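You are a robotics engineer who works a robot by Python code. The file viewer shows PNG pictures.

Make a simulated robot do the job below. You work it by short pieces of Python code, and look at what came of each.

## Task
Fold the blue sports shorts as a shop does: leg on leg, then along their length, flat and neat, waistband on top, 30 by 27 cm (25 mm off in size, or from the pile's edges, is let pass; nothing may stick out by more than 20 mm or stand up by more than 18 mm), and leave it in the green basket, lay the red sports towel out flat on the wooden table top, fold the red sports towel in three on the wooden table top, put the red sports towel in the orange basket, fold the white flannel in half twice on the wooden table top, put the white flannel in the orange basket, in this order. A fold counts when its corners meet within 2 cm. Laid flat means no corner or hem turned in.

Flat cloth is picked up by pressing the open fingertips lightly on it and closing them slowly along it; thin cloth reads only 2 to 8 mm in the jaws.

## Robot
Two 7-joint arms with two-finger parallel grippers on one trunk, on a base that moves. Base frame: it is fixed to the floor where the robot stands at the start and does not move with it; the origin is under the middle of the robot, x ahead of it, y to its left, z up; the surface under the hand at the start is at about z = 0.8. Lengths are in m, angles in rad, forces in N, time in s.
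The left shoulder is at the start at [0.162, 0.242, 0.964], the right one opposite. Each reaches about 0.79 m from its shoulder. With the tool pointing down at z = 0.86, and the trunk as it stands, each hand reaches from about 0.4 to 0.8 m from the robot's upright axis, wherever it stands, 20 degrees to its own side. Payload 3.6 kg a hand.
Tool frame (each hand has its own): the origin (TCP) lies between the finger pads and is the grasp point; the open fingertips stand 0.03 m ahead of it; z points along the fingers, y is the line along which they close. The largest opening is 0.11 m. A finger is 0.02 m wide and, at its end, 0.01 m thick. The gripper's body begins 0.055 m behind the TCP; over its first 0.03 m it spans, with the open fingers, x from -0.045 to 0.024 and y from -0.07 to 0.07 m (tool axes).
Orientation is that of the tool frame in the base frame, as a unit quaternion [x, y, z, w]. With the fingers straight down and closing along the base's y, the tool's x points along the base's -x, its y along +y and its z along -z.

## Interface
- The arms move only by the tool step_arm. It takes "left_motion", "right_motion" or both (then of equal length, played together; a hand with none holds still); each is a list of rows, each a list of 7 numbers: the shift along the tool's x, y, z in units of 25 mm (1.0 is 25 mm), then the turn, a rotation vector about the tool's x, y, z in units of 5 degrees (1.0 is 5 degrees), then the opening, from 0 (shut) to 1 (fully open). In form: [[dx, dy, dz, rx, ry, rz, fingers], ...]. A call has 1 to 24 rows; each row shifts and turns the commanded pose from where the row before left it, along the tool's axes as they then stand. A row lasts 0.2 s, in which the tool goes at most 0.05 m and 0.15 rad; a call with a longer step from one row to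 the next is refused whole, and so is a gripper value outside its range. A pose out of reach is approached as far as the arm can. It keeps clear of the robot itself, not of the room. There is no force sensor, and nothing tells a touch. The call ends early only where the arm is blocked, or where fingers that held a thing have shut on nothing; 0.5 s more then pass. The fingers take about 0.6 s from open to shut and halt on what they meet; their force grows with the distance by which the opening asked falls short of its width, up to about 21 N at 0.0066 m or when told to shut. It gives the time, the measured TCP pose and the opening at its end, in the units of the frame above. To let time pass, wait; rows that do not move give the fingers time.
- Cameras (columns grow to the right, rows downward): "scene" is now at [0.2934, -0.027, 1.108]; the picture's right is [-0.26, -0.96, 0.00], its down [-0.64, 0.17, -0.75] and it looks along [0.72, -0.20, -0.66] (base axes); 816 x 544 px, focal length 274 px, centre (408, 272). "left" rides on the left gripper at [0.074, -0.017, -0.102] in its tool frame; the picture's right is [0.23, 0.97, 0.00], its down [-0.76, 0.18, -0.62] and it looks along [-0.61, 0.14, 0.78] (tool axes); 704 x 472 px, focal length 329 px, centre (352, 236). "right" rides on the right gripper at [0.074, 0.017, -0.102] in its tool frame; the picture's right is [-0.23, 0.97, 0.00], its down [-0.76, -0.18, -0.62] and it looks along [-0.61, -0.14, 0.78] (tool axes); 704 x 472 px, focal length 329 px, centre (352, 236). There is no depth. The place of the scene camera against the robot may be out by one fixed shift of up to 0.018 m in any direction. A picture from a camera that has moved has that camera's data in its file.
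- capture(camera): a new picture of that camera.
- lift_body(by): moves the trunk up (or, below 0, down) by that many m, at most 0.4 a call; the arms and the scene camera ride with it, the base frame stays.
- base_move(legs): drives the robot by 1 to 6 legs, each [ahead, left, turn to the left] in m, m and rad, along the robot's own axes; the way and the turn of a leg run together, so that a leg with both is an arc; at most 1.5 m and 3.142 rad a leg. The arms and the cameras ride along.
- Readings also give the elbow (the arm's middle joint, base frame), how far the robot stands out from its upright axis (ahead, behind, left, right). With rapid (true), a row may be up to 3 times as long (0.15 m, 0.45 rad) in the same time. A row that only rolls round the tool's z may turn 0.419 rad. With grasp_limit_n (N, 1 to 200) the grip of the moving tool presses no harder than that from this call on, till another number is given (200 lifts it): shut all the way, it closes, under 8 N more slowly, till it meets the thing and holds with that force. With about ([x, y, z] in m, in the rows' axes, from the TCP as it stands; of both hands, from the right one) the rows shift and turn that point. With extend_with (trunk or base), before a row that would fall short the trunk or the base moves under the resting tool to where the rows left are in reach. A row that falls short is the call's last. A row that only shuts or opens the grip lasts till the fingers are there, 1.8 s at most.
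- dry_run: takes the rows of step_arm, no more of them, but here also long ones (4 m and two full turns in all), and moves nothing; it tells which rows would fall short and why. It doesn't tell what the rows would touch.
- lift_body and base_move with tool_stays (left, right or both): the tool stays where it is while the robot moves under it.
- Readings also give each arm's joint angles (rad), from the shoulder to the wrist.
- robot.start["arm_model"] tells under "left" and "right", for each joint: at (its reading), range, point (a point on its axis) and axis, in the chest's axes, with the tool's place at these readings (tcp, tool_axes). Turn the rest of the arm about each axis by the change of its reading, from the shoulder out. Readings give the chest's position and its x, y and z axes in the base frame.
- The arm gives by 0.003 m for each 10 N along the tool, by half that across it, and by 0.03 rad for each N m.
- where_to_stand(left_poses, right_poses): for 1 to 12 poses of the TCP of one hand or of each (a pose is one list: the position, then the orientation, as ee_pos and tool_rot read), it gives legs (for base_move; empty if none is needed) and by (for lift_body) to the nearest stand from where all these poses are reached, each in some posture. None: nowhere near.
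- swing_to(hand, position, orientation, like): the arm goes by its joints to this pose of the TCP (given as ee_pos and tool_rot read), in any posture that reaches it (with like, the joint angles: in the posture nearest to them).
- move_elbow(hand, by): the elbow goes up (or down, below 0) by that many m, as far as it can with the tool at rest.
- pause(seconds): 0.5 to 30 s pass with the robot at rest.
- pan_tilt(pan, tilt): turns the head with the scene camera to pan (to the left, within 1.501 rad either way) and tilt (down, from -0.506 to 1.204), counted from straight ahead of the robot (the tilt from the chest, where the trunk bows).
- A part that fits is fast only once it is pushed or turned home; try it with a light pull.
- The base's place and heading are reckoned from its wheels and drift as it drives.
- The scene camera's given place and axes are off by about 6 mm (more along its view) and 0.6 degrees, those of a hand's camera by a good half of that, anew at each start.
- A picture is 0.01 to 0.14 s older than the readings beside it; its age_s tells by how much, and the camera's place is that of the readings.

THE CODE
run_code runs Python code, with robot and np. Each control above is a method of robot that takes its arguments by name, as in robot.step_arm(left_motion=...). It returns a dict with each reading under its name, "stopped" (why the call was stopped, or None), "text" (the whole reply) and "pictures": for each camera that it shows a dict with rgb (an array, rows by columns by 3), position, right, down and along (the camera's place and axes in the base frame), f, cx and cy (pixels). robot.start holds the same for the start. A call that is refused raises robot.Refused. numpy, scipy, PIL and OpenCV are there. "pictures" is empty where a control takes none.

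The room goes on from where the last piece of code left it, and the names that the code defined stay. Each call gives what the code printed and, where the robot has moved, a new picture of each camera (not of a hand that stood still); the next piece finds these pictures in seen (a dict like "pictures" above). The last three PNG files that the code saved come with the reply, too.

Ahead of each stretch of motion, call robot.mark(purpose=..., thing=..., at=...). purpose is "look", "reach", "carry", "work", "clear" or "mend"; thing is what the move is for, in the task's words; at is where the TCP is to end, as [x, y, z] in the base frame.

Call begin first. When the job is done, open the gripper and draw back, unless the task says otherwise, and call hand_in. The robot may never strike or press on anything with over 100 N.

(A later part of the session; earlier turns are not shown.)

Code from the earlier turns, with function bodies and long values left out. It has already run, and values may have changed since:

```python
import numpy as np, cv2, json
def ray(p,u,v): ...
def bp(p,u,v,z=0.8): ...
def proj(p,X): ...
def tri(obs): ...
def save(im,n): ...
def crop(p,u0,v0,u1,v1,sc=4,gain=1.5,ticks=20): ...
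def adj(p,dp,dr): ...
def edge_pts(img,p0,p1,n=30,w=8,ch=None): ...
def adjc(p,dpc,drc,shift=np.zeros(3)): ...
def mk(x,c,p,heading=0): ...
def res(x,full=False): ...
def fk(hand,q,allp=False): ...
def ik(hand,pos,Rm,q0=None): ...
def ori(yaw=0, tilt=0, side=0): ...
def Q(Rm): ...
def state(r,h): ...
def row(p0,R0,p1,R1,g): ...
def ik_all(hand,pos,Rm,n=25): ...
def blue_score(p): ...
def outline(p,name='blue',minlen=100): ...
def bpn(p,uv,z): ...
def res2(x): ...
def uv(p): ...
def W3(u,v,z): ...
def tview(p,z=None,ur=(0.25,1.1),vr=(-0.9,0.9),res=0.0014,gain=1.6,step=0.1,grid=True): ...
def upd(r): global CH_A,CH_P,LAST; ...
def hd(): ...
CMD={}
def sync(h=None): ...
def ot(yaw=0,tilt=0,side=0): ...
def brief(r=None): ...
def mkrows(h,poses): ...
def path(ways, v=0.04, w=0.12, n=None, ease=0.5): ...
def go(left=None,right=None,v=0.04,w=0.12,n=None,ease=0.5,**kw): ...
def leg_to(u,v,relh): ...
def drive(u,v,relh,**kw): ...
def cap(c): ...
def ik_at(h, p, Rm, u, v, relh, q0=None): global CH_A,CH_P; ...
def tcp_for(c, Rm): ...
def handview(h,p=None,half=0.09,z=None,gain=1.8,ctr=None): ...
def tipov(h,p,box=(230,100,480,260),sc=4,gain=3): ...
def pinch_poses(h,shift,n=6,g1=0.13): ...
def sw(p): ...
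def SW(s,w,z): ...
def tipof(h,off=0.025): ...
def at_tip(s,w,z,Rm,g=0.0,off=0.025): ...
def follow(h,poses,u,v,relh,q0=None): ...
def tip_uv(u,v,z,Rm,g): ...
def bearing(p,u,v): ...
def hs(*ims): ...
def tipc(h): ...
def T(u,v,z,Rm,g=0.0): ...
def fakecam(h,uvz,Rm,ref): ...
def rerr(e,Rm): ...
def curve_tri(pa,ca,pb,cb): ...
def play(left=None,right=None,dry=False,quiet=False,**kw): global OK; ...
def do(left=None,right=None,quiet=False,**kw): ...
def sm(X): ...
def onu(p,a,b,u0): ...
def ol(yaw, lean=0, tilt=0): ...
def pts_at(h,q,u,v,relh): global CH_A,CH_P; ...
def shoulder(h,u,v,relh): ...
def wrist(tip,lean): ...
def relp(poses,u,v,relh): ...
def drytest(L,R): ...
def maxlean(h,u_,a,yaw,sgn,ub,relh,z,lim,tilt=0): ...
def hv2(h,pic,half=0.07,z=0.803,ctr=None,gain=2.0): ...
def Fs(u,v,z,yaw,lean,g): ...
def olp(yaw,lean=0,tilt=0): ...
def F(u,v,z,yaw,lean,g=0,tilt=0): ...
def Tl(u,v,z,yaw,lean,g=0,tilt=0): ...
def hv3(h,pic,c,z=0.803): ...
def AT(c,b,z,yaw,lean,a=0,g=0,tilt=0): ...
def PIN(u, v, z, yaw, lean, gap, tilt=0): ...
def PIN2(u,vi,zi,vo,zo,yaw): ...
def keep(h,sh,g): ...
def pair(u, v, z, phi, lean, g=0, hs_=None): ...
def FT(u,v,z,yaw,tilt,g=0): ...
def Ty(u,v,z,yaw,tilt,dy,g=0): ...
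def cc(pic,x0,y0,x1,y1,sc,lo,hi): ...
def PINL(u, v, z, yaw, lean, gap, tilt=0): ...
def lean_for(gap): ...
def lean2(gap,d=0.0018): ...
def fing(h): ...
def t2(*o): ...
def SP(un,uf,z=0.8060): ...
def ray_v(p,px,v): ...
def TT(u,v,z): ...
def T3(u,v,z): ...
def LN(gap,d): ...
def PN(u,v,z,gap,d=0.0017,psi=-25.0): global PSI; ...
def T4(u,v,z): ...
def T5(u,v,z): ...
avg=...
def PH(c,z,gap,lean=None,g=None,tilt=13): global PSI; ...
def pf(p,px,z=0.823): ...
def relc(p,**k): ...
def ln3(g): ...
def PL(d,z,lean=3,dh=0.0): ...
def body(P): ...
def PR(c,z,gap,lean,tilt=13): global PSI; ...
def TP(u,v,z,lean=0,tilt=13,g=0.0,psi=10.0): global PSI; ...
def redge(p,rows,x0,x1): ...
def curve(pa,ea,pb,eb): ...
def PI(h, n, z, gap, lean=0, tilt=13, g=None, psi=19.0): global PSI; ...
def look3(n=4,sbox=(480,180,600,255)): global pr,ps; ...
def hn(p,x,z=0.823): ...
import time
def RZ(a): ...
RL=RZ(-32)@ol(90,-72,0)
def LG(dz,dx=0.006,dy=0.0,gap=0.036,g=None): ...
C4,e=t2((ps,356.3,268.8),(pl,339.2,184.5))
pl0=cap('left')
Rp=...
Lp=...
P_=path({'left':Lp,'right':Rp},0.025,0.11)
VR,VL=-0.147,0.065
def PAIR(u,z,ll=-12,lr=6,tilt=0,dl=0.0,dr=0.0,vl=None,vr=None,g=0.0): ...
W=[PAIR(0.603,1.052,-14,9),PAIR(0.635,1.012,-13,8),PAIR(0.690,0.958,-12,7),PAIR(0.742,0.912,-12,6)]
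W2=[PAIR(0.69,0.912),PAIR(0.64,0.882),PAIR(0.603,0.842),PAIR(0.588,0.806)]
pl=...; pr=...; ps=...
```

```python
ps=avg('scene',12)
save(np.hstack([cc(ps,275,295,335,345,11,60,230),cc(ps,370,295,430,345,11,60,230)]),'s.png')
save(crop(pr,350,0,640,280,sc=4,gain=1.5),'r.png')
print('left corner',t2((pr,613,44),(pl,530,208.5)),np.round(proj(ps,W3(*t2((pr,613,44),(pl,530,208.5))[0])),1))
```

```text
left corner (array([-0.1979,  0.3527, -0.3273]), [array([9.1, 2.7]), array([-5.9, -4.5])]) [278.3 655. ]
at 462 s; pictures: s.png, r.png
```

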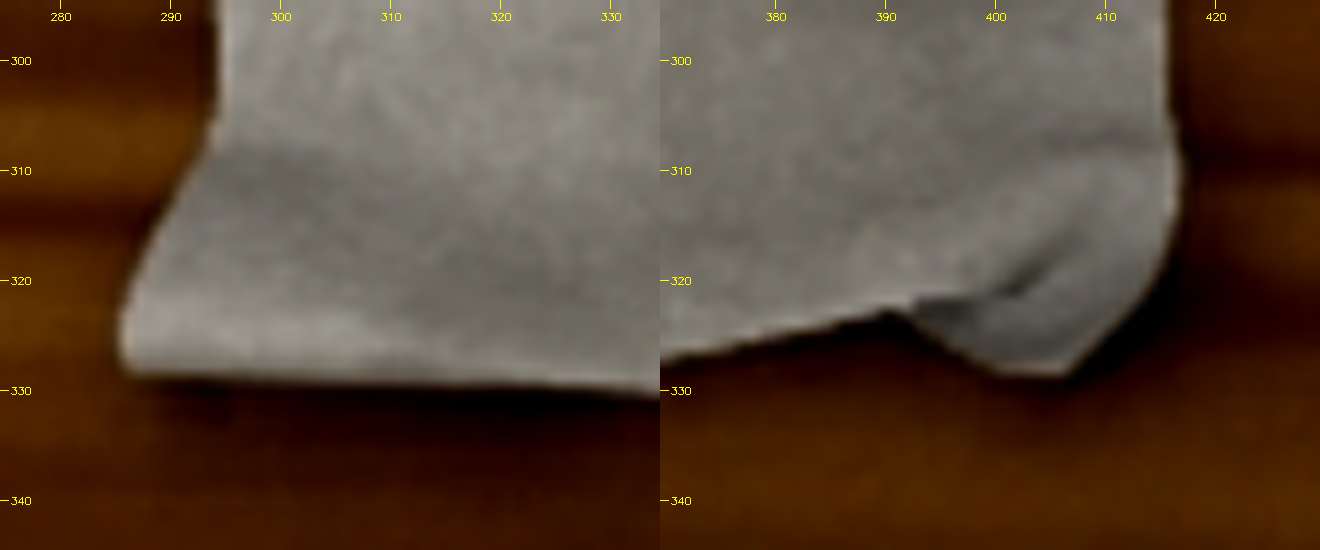

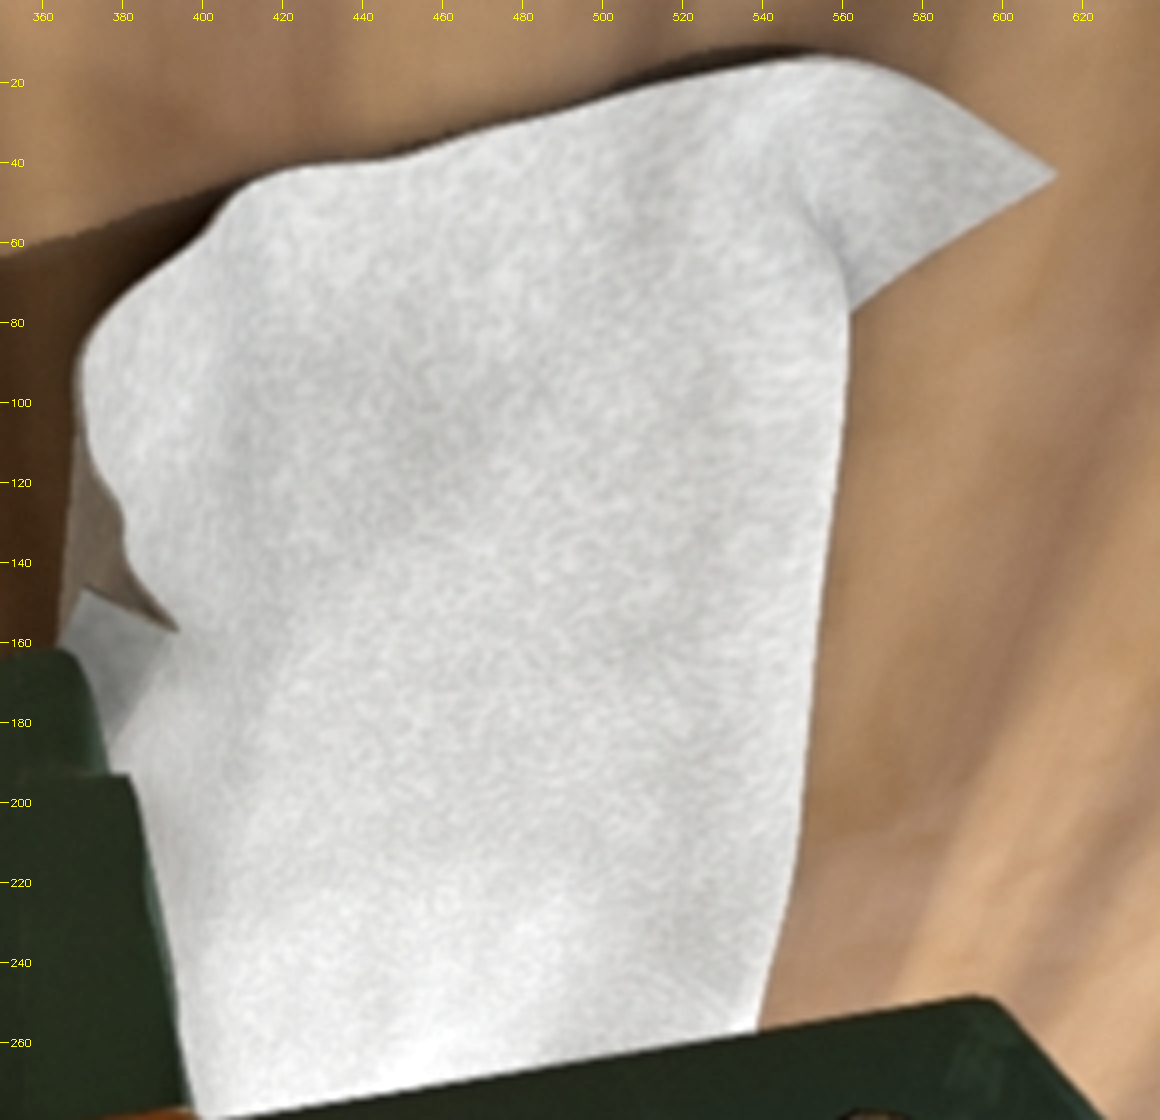

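```python
W=[PAIR(0.795,0.910,-12,6,tilt=12)]
robot.mark(purpose='work',thing='white flannel',at=[float(x) for x in W[-1][0][0]])
do(left=[w[0] for w in W],right=[w[1] for w in W],v=0.014)
ps=avg('scene',8); pl=avg('left',3); pr=avg('right',3)
save(crop(ps,250,200,450,350,sc=6,gain=1.4),'s.png')
save(tview(ps,0.802,(0.52,0.80),(-0.24,0.14),res=0.0004,step=0.05,gain=1.4),'t.png')
```

```text
left uv [0.7883 0.0706 0.939 ] err mm [-0.5 -0.5  0.3] rot err [-0.   0.   0.1] gap 0.0018 q [1.72, 0.8, -1.7, 1.56, -1.96, 1.34, -1.16] elbow [0.52 0.29 1.16]
right uv [ 0.7897 -0.1492  0.9397] err mm [1.  0.9 0.5] rot err [-0.1  0.3 -0.2] gap 0.0012 q [1.83, 0.09, -1.88, 1.23, -1.9, 1.34, 2.35] elbow [ 0.6  -0.4   1.19]
t 462.9 base uv [ 0.2041 -0.1597] rel heading -0.03 chest z 1.1729 stopped None
at 463 s; pictures: scene, right, left, s.png, t.png
```

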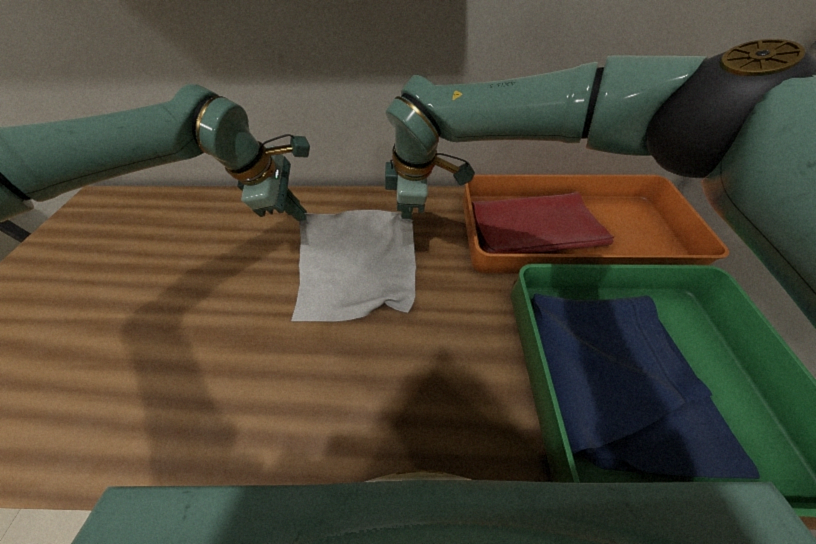

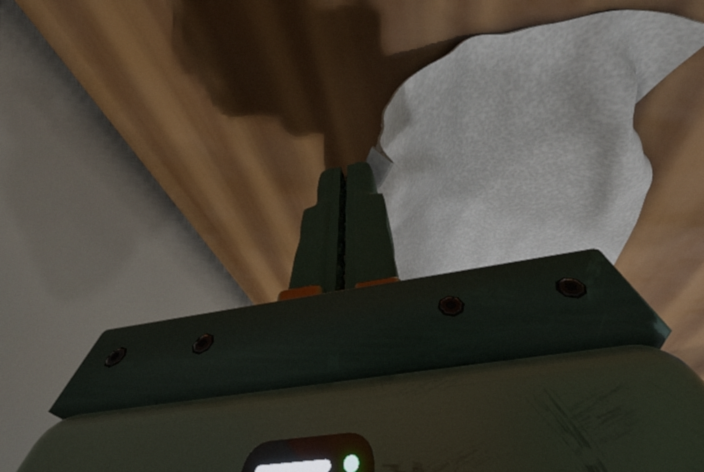

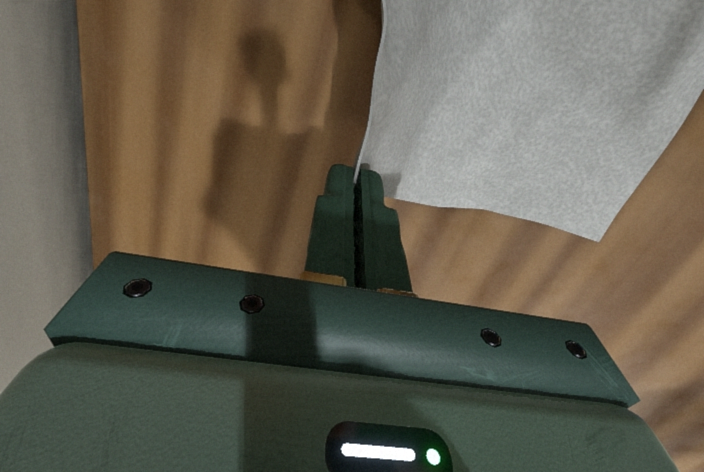

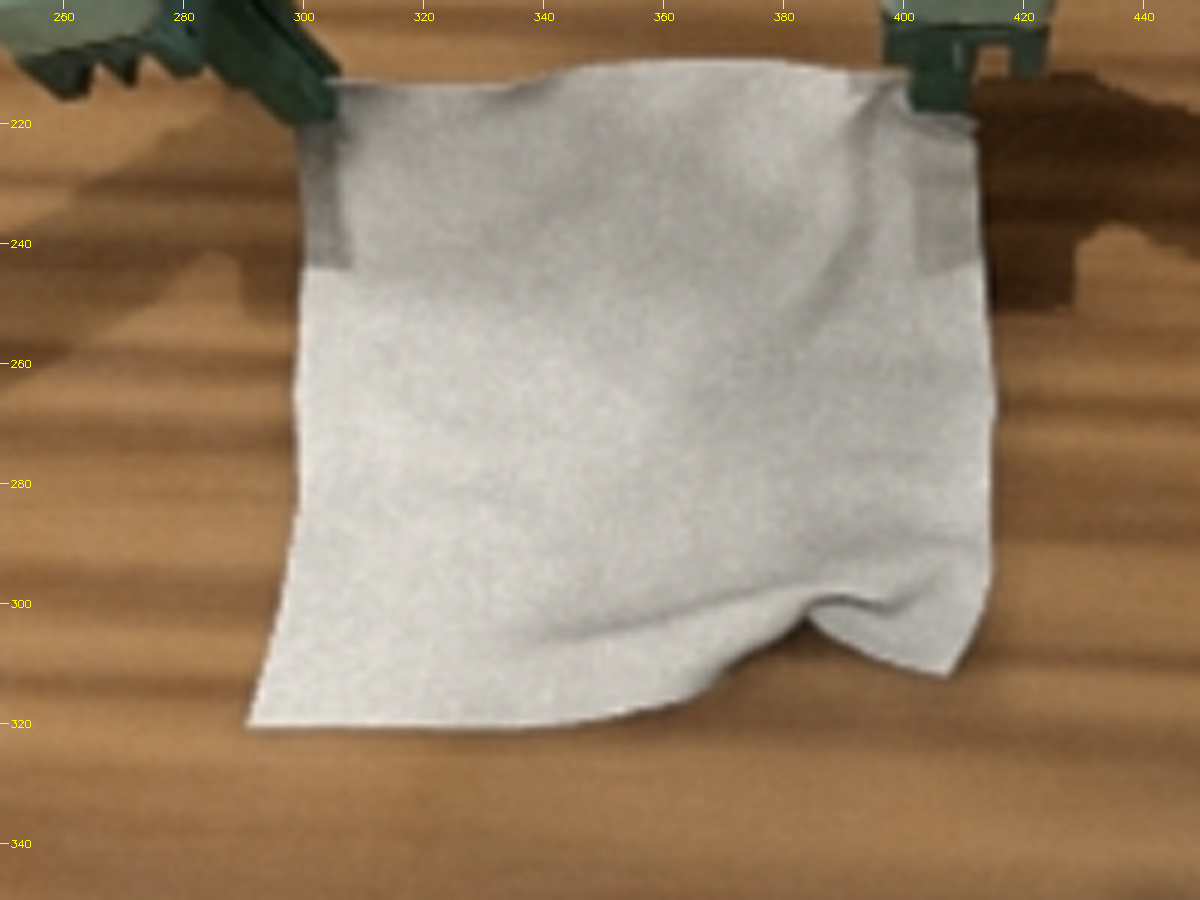

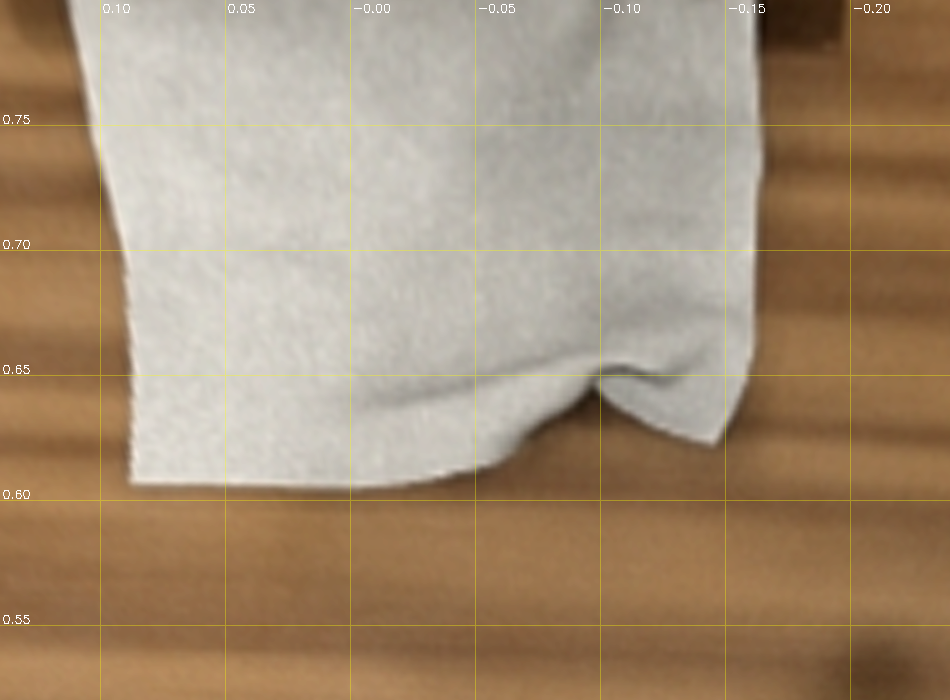

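```python
W=[PAIR(0.72,0.975,-12,6,tilt=7),PAIR(0.635,1.05,-13,8,tilt=3),PAIR(0.568,1.068,-13,8)]
robot.mark(purpose='mend',thing='white flannel',at=[float(x) for x in W[-1][0][0]])
do(left=[w[0] for w in W],right=[w[1] for w in W],v=0.024,ease=0.9)
time.sleep(2.5)
ps=avg('scene',4); pl=avg('left',2); pr=avg('right',2)
save(crop(ps,170,180,470,400,sc=4,gain=1.4),'s.png')
```

```text
left uv [0.5675 0.072  1.0979] err mm [-0.5  0.2  0.7] rot err [ 0.1 -0.1 -0.1] gap 0.0018 q [2.13, 1.17, -1.59, 2.27, -1.72, 1.86, -1.03] elbow [0.42 0.36 1.23]
right uv [ 0.5688 -0.1507  1.0985] err mm [0.8 0.4 0.8] rot err [ 0.1 -0.  -0.2] gap 0.0012 q [2.16, 0.3, -1.61, 1.97, -1.66, 1.62, 2.73] elbow [ 0.56 -0.47  1.29]
t 466.5 base uv [ 0.2041 -0.1597] rel heading -0.03 chest z 1.172 stopped None
at 469 s; pictures: scene, right, left, s.png
```

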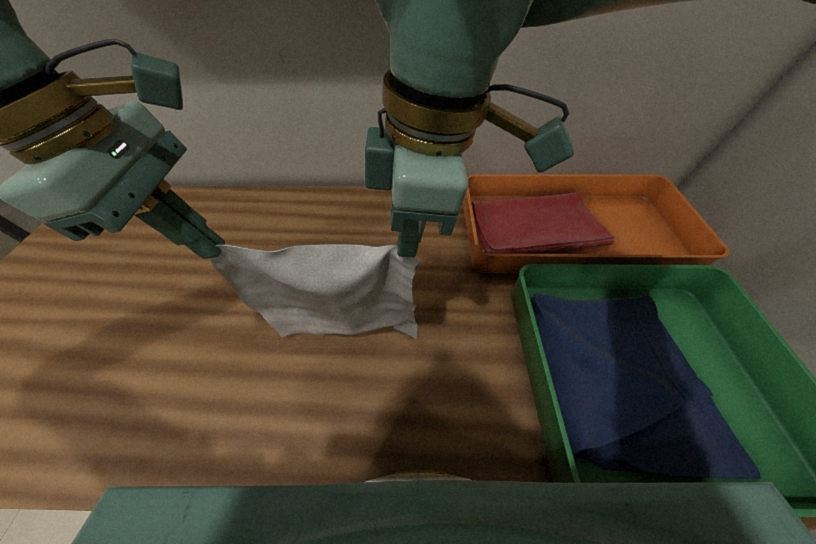

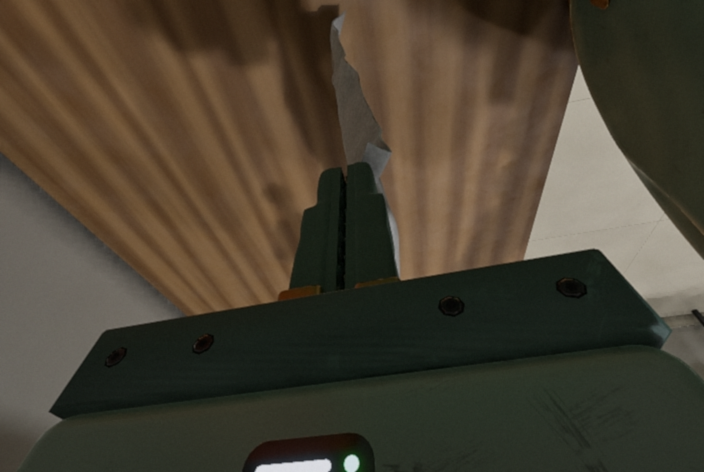

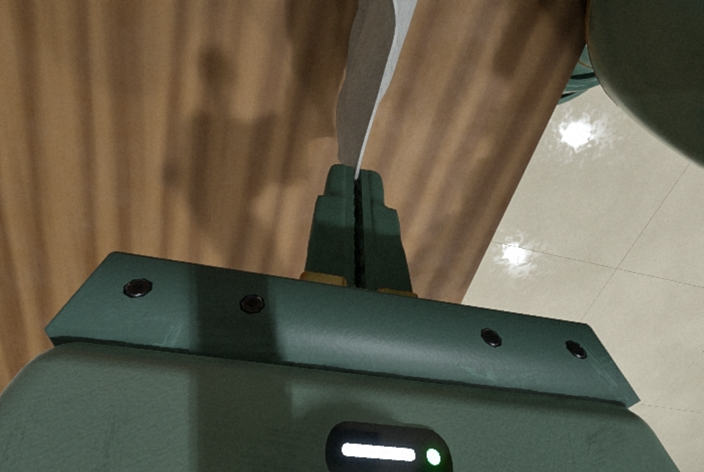

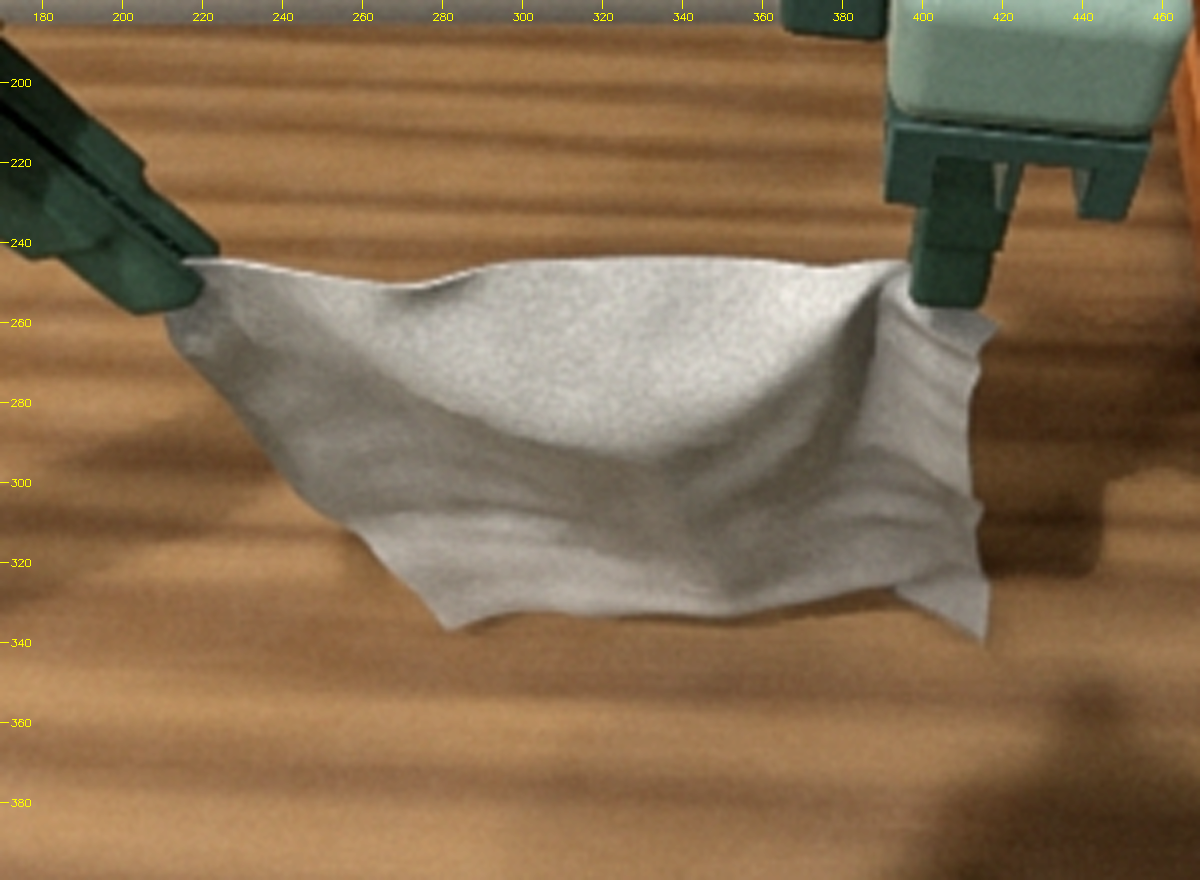

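```python
W=[PAIR(0.588,1.047,-13,8),PAIR(0.630,1.034,-13,8,tilt=2),PAIR(0.672,1.010,-13,8,tilt=4),PAIR(0.725,0.962,-12,7,tilt=7),PAIR(0.778,0.912,-12,6,tilt=10)]
robot.mark(purpose='work',thing='white flannel',at=[float(x) for x in W[-1][0][0]])
do(left=[w[0] for w in W],right=[w[1] for w in W],v=0.018)
ps=avg('scene',8); pl=avg('left',3); pr=avg('right',3)
save(crop(ps,250,200,450,350,sc=6,gain=1.4),'s.png')
save(tview(ps,0.802,(0.52,0.80),(-0.24,0.14),res=0.0004,step=0.05,gain=1.4),'t.png')
```

```text
left uv [0.773  0.0708 0.9415] err mm [ 0.2 -0.3  0.6] rot err [-0. -0.  0.] gap 0.0018 q [1.74, 0.82, -1.72, 1.61, -1.93, 1.36, -1.16] elbow [0.52 0.29 1.17]
right uv [ 0.7731 -0.1496  0.9414] err mm [0.3 0.5 0. ] rot err [ 0.3 -0.1  0.1] gap 0.0012 q [1.84, 0.12, -1.87, 1.3, -1.89, 1.36, 2.37] elbow [ 0.6  -0.41  1.19]
t 473.2 base uv [ 0.2041 -0.1597] rel heading -0.03 chest z 1.1721 stopped None
at 473 s; pictures: scene, right, left, s.png, t.png
```

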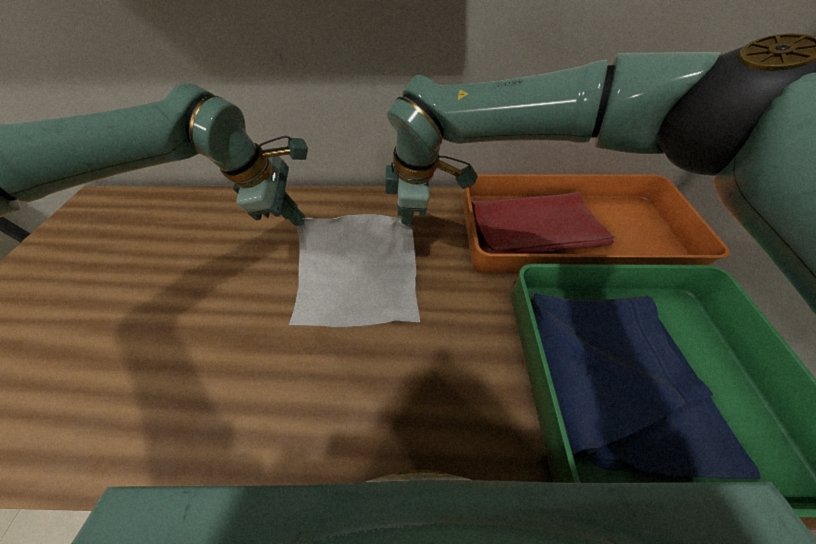

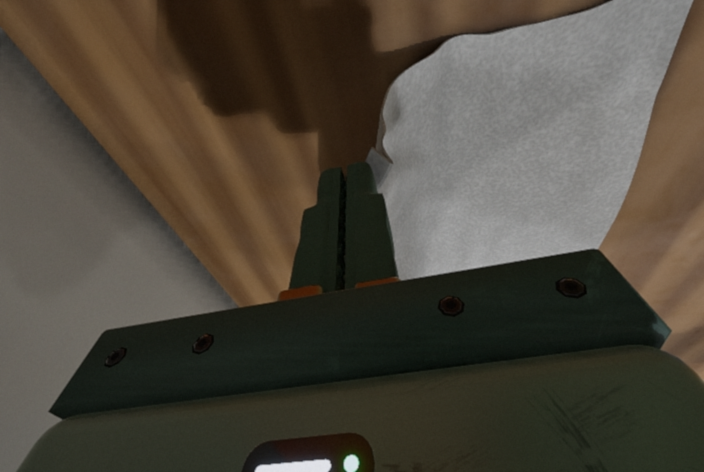

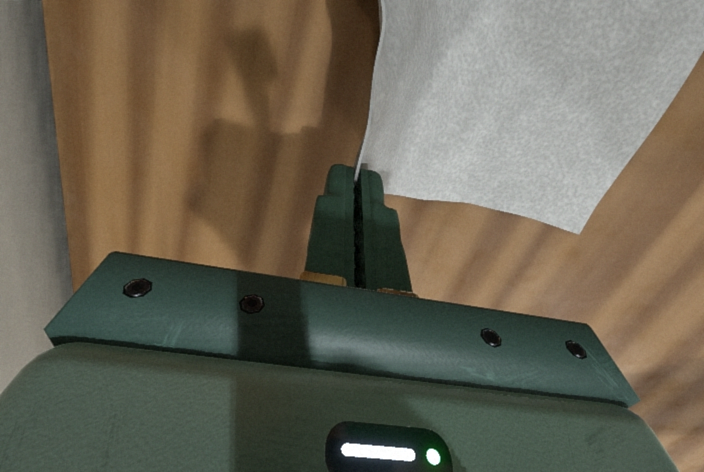

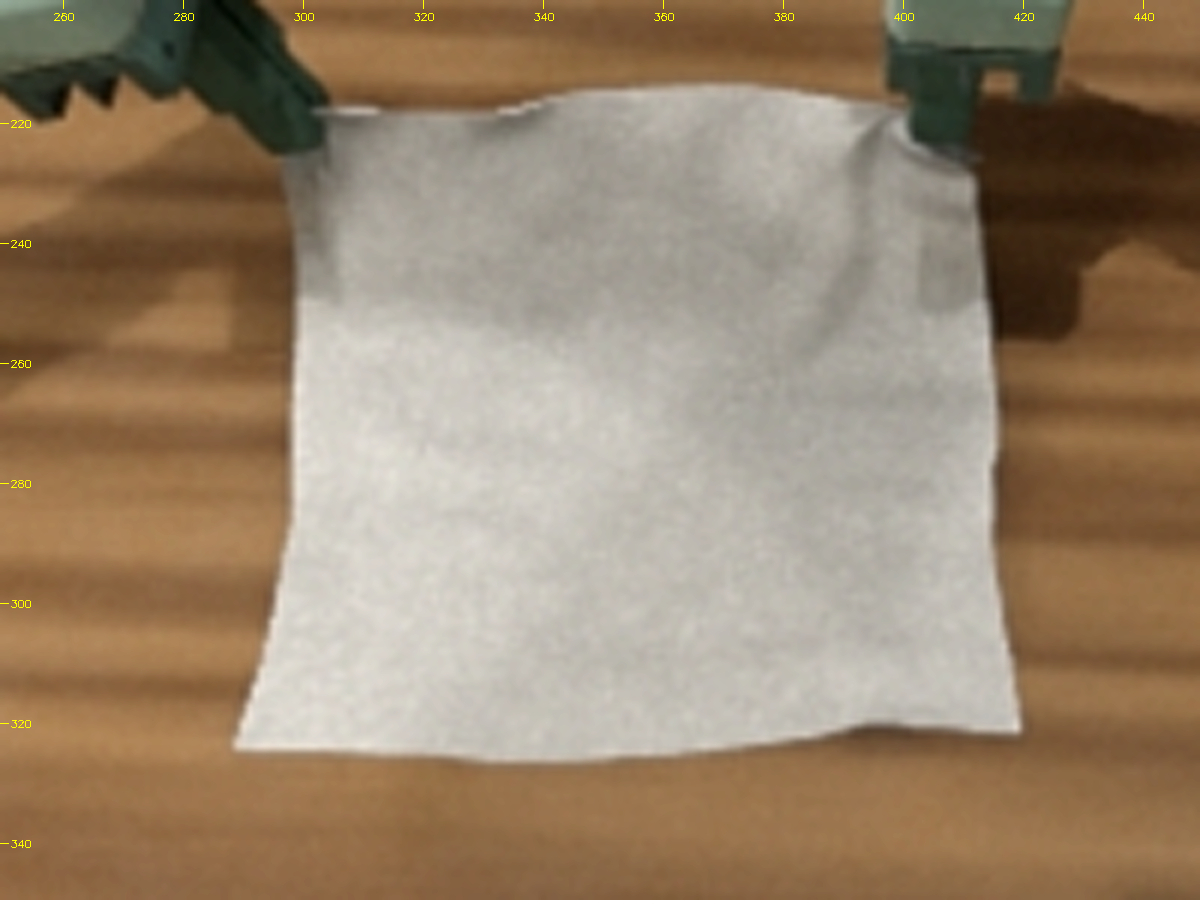

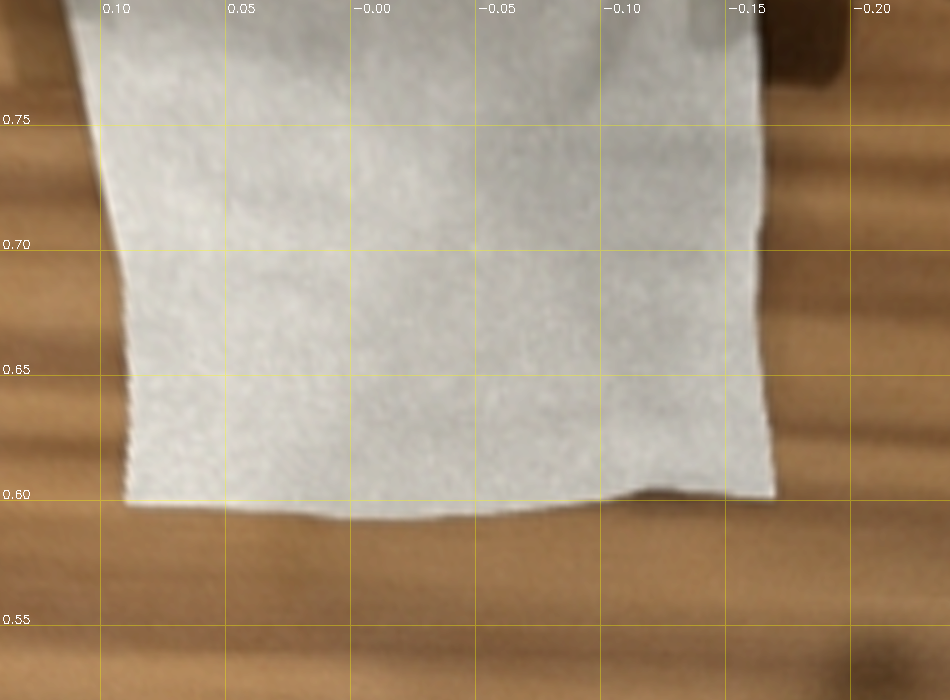

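```python
sBase=ps; print('near left',t2((ps,288.5,324.2),(pl,580,233.5)), np.round(uv(bp(pl,580,233.5,0.8005)),4), 'right',np.round(uv(bp(ps,419.5,321.7,0.8005)),4))
W=[PAIR(0.735,0.917,-12,6,tilt=12,vl=0.068,vr=-0.148),PAIR(0.680,0.896,-11,5,tilt=16,vl=0.073,vr=-0.149),PAIR(0.636,0.860,-10,4,tilt=20,vl=0.076,vr=-0.150),PAIR(0.617,0.828,-10,4,tilt=22,vl=0.077,vr=-0.150)]
robot.mark(purpose='work',thing='white flannel',at=[float(x) for x in W[-1][0][0]])
do(left=[w[0] for w in W],right=[w[1] for w in W],v=0.018)
ps=avg('scene',8); pl=avg('left',3); pr=avg('right',3)
save(crop(ps,250,230,450,350,sc=6,gain=1.4),'s.png')
save(np.hstack([crop(pl,220,60,500,280,sc=3,gain=1.5),crop(pr,200,60,480,280,sc=3,gain=1.5)]),'h.png')
```

```text
near left (array([0.5999, 0.085 , 0.8024]), [array([ 3.1, -0.1]), array([-1. ,  7.1])]) [0.6011 0.0798 0.8005] right [ 0.6026 -0.1688  0.8005]
left uv [0.6058 0.0814 0.8565] err mm [ 0.  -0.4  1.1] rot err [-0.1  0.1 -0.4] gap 0.0018 q [1.52, 1.18, -1.9, 2.34, -2.7, 1.17, -0.46] elbow [0.42 0.36 1.13]
right uv [ 0.6063 -0.1509  0.8559] err mm [0.6 1.  0.2] rot err [ 0.1  0.1 -0.1] gap 0.0012 q [1.55, 0.21, -1.87, 2.0, -2.79, 1.69, 3.0] elbow [ 0.59 -0.44  1.1 ]
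t 476.4 base uv [ 0.2041 -0.1597] rel heading -0.03 chest z 1.1722 stopped None
at 476 s; pictures: scene, right, left, s.png, h.png
```

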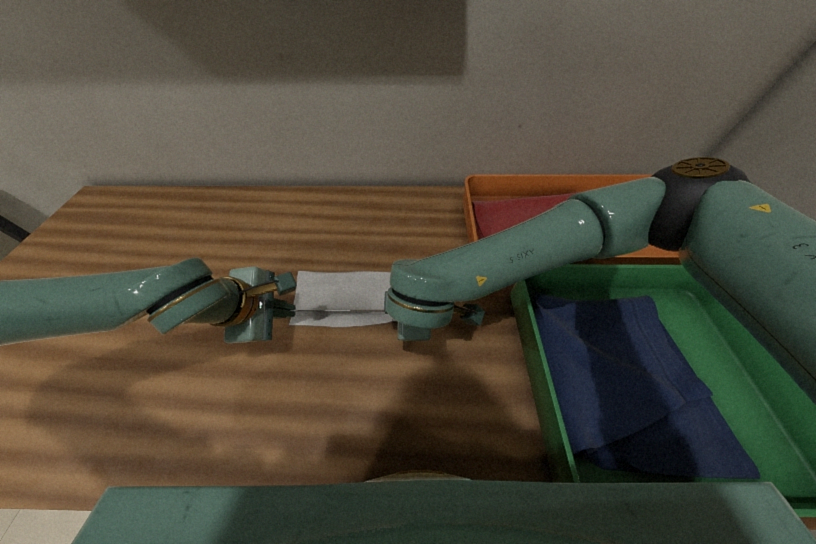

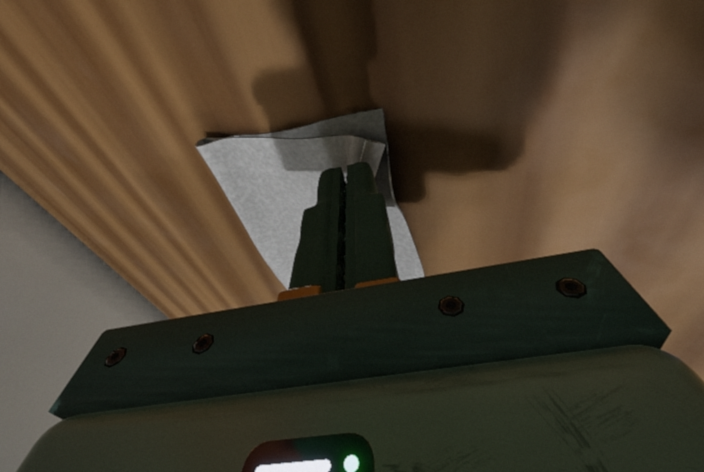

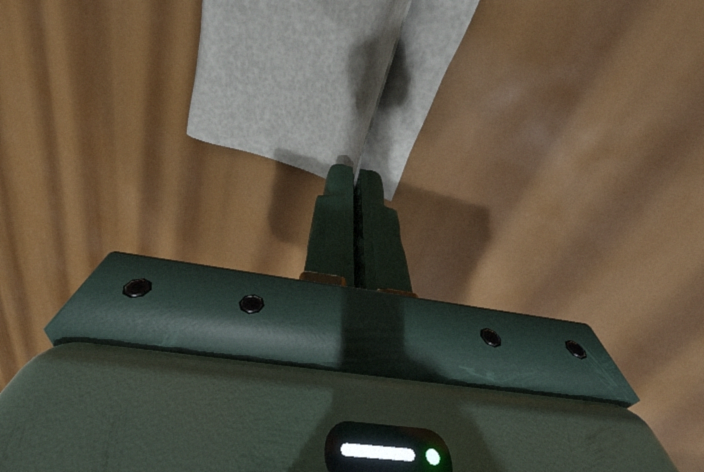

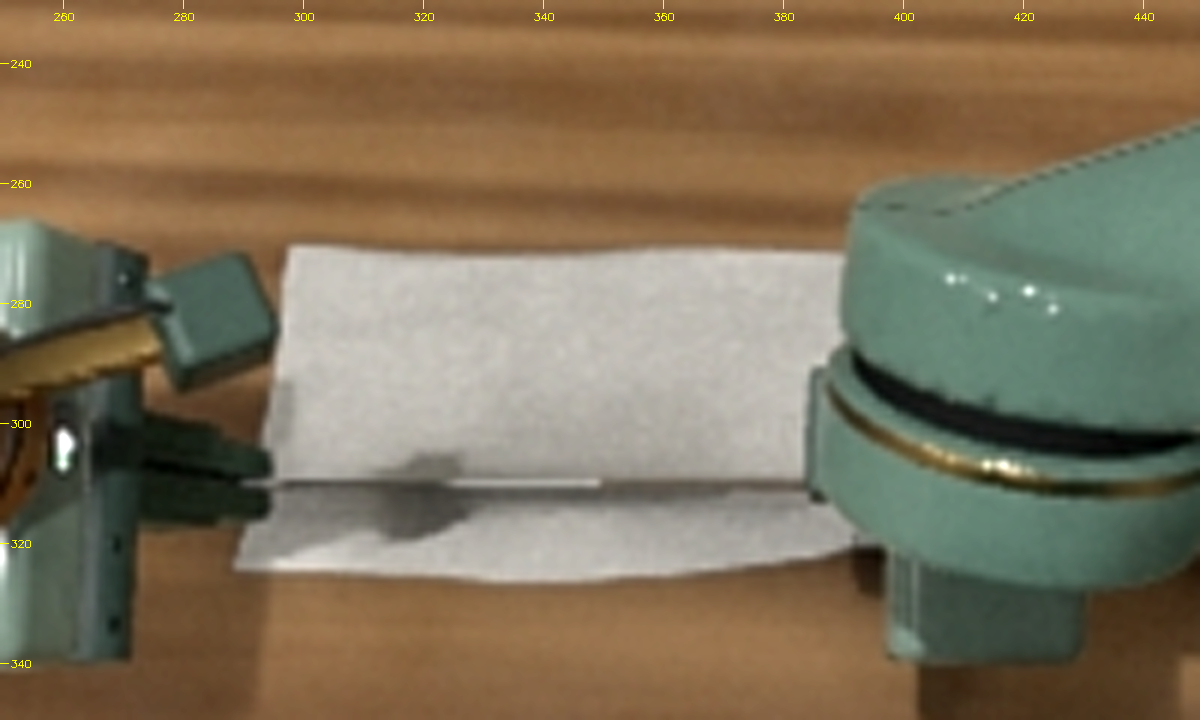

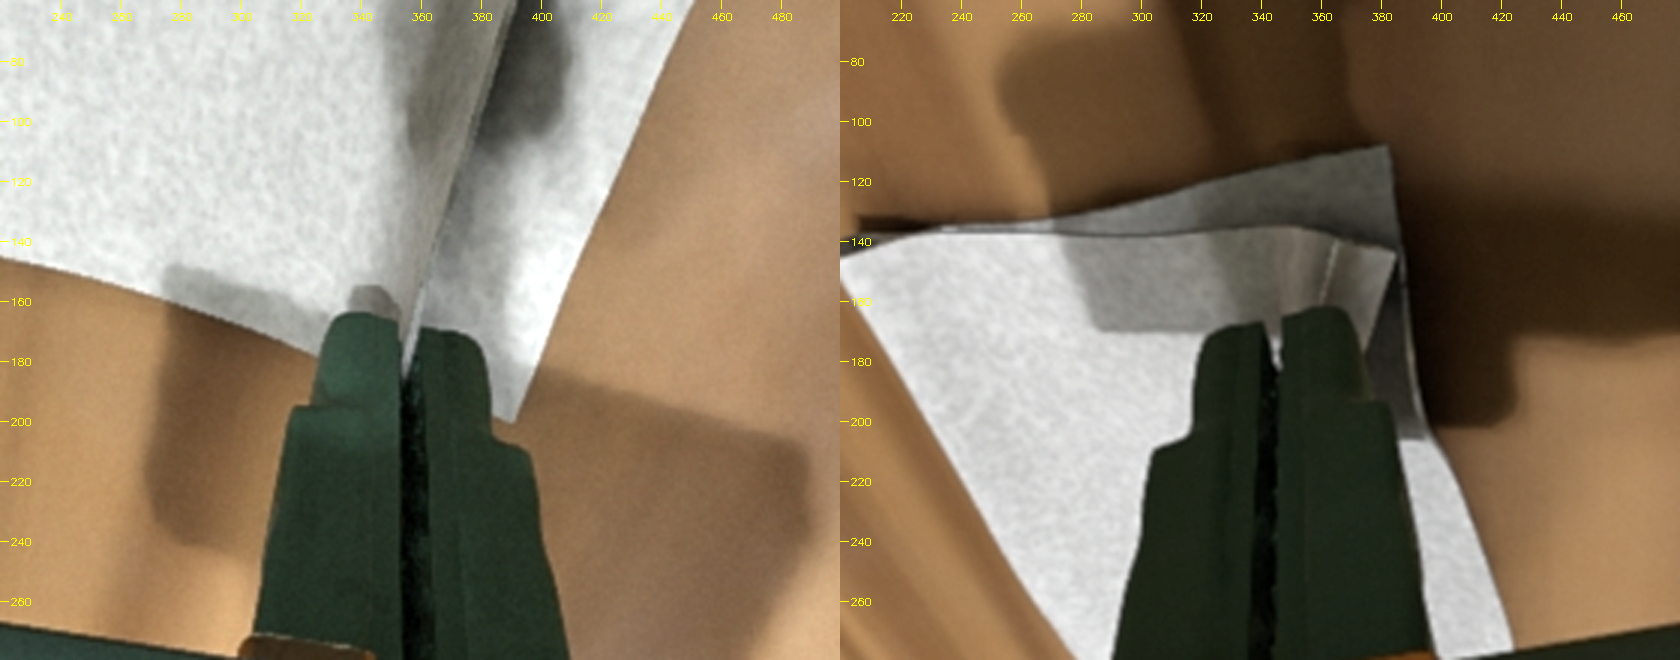

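```python
print('base R',np.round(uv(bp(pr,382.5,108,0.8005)),4),'base L',np.round(uv(bp(pl,391,201,0.8005)),4), np.round(uv(bp(ps,288.5,324.2,0.8005)),4))
for z in (0.818,0.824,0.83): print('flap R',np.round(uv(bp(pr,385,144,z)),4),'flap R edge',np.round(uv(bp(pr,350,135,z-0.004)),4))
print('fold R',np.round(uv(bp(pr,196,146,0.808)),4),'fold L',np.round(uv(bp(pl,187,135,0.808)),4),t2((pl,187,135),(ps,297.5,270)))
for z in (0.81,0.815,0.82): print('flap L edge',np.round(uv(bp(pl,325,179,z)),4),np.round(uv(bp(pl,270,158,z-0.005)),4))
print(tipc('left'),tipc('right'))
```

```text
base R [ 0.608  -0.1712  0.8005] base L [0.6015 0.0836 0.8005] [0.6007 0.092  0.8005]
flap R [ 0.603  -0.1635  0.818 ] flap R edge [ 0.6198 -0.1665  0.814 ]
flap R [ 0.6005 -0.1668  0.824 ] flap R edge [ 0.6166 -0.1695  0.82  ]
flap R [ 0.598  -0.1702  0.83  ] flap R edge [ 0.6133 -0.1726  0.826 ]
fold R [ 0.7247 -0.1629  0.808 ] fold L [0.7264 0.0907 0.808 ] (array([0.7047, 0.0825, 0.8362]), [array([-6.3,  4.3]), array([1.4, 1.2])])
flap L edge [0.637  0.0828 0.81  ] [0.673  0.0855 0.805 ]
flap L edge [0.6354 0.081  0.815 ] [0.6703 0.0836 0.81  ]
flap L edge [0.6337 0.0792 0.82  ] [0.6675 0.0818 0.815 ]
[0.617 0.077 0.828] [ 0.617 -0.15   0.828]
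at 476 s; pictures: none, as the robot has not moved
```

```python
def PU(u,v,z,yaw,lean,tilt,gap,g=None):
    # point = bottom edge of the far finger's inner face
    Rm=ol(yaw,lean,tilt); y=Rm[:,1]*np.sign(uv(Rm[:,1])[0])
    return (W3(u,v,z)-y*gap/2-0.03*Rm[:,2],Rm,gap/0.11 if g is None else g)
dn=(PU(0.6125,0.0765,0.8085,90,-8,8,0.002,0.0),PU(0.6215,-0.150,0.8078,-270,4,8,0.002,0.0))
rel=[(PU(0.6125,0.0765,z,90,-8,t,gp),PU(0.6215,-0.150,z-0.0007,-270,4,t,gp)) for z,t,gp in ((0.8085,6,0.013),(0.8088,4,0.021),(0.8092,3,0.028),(0.813,2,0.031),(0.825,1,0.033),(0.842,0,0.033),(0.855,0,0.033))]
go(left=[dn[0]]+[r[0] for r in rel],right=[dn[1]]+[r[1] for r in rel],dry=True); print(OK)
if OK:
    do(left=[dn[0]],right=[dn[1]],v=0.008,w=0.08,quiet=True)
    pl0=cap('left'); pr0=cap('right')
    robot.mark(purpose='clear',thing='white flannel',at=[float(x) for x in rel[-1][0][0]])
    play(left=[r[0] for r in rel],right=[r[1] for r in rel])
    time.sleep(1.0)
    ps=avg('scene',8); pl=avg('left',4); pr=avg('right',4)
    save(crop(ps,250,230,450,350,sc=6,gain=1.4),'s.png')
    save(np.hstack([crop(pl,200,60,480,280,sc=3,gain=1.5),crop(pr,180,60,460,280,sc=3,gain=1.5)]),'h.png')
    save(np.hstack([crop(pl0,200,60,480,280,sc=3,gain=1.5),crop(pr0,180,60,460,280,sc=3,gain=1.5)]),'h0.png')
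```

```text
True
left uv [0.596  0.081  0.8849] err mm [-0.   0.4  0.2] rot err [-0.1 -0.1 -0.2] gap 0.0336 q [1.68, 1.09, -1.86, 2.19, -2.13, 1.4, -0.86] elbow [0.45 0.35 1.15]
right uv [ 0.6061 -0.152   0.8836] err mm [ 1.1  0.1 -0.6] rot err [ 0.1 -0.2  0.1] gap 0.0336 q [1.54, 0.26, -1.68, 1.84, -2.3, 1.68, 2.66] elbow [ 0.59 -0.45  1.11]
t 480.4 base uv [ 0.2041 -0.1597] rel heading -0.03 chest z 1.172 stopped None
at 480 s; pictures: scene, right, left, s.png, h.png, h0.png
```

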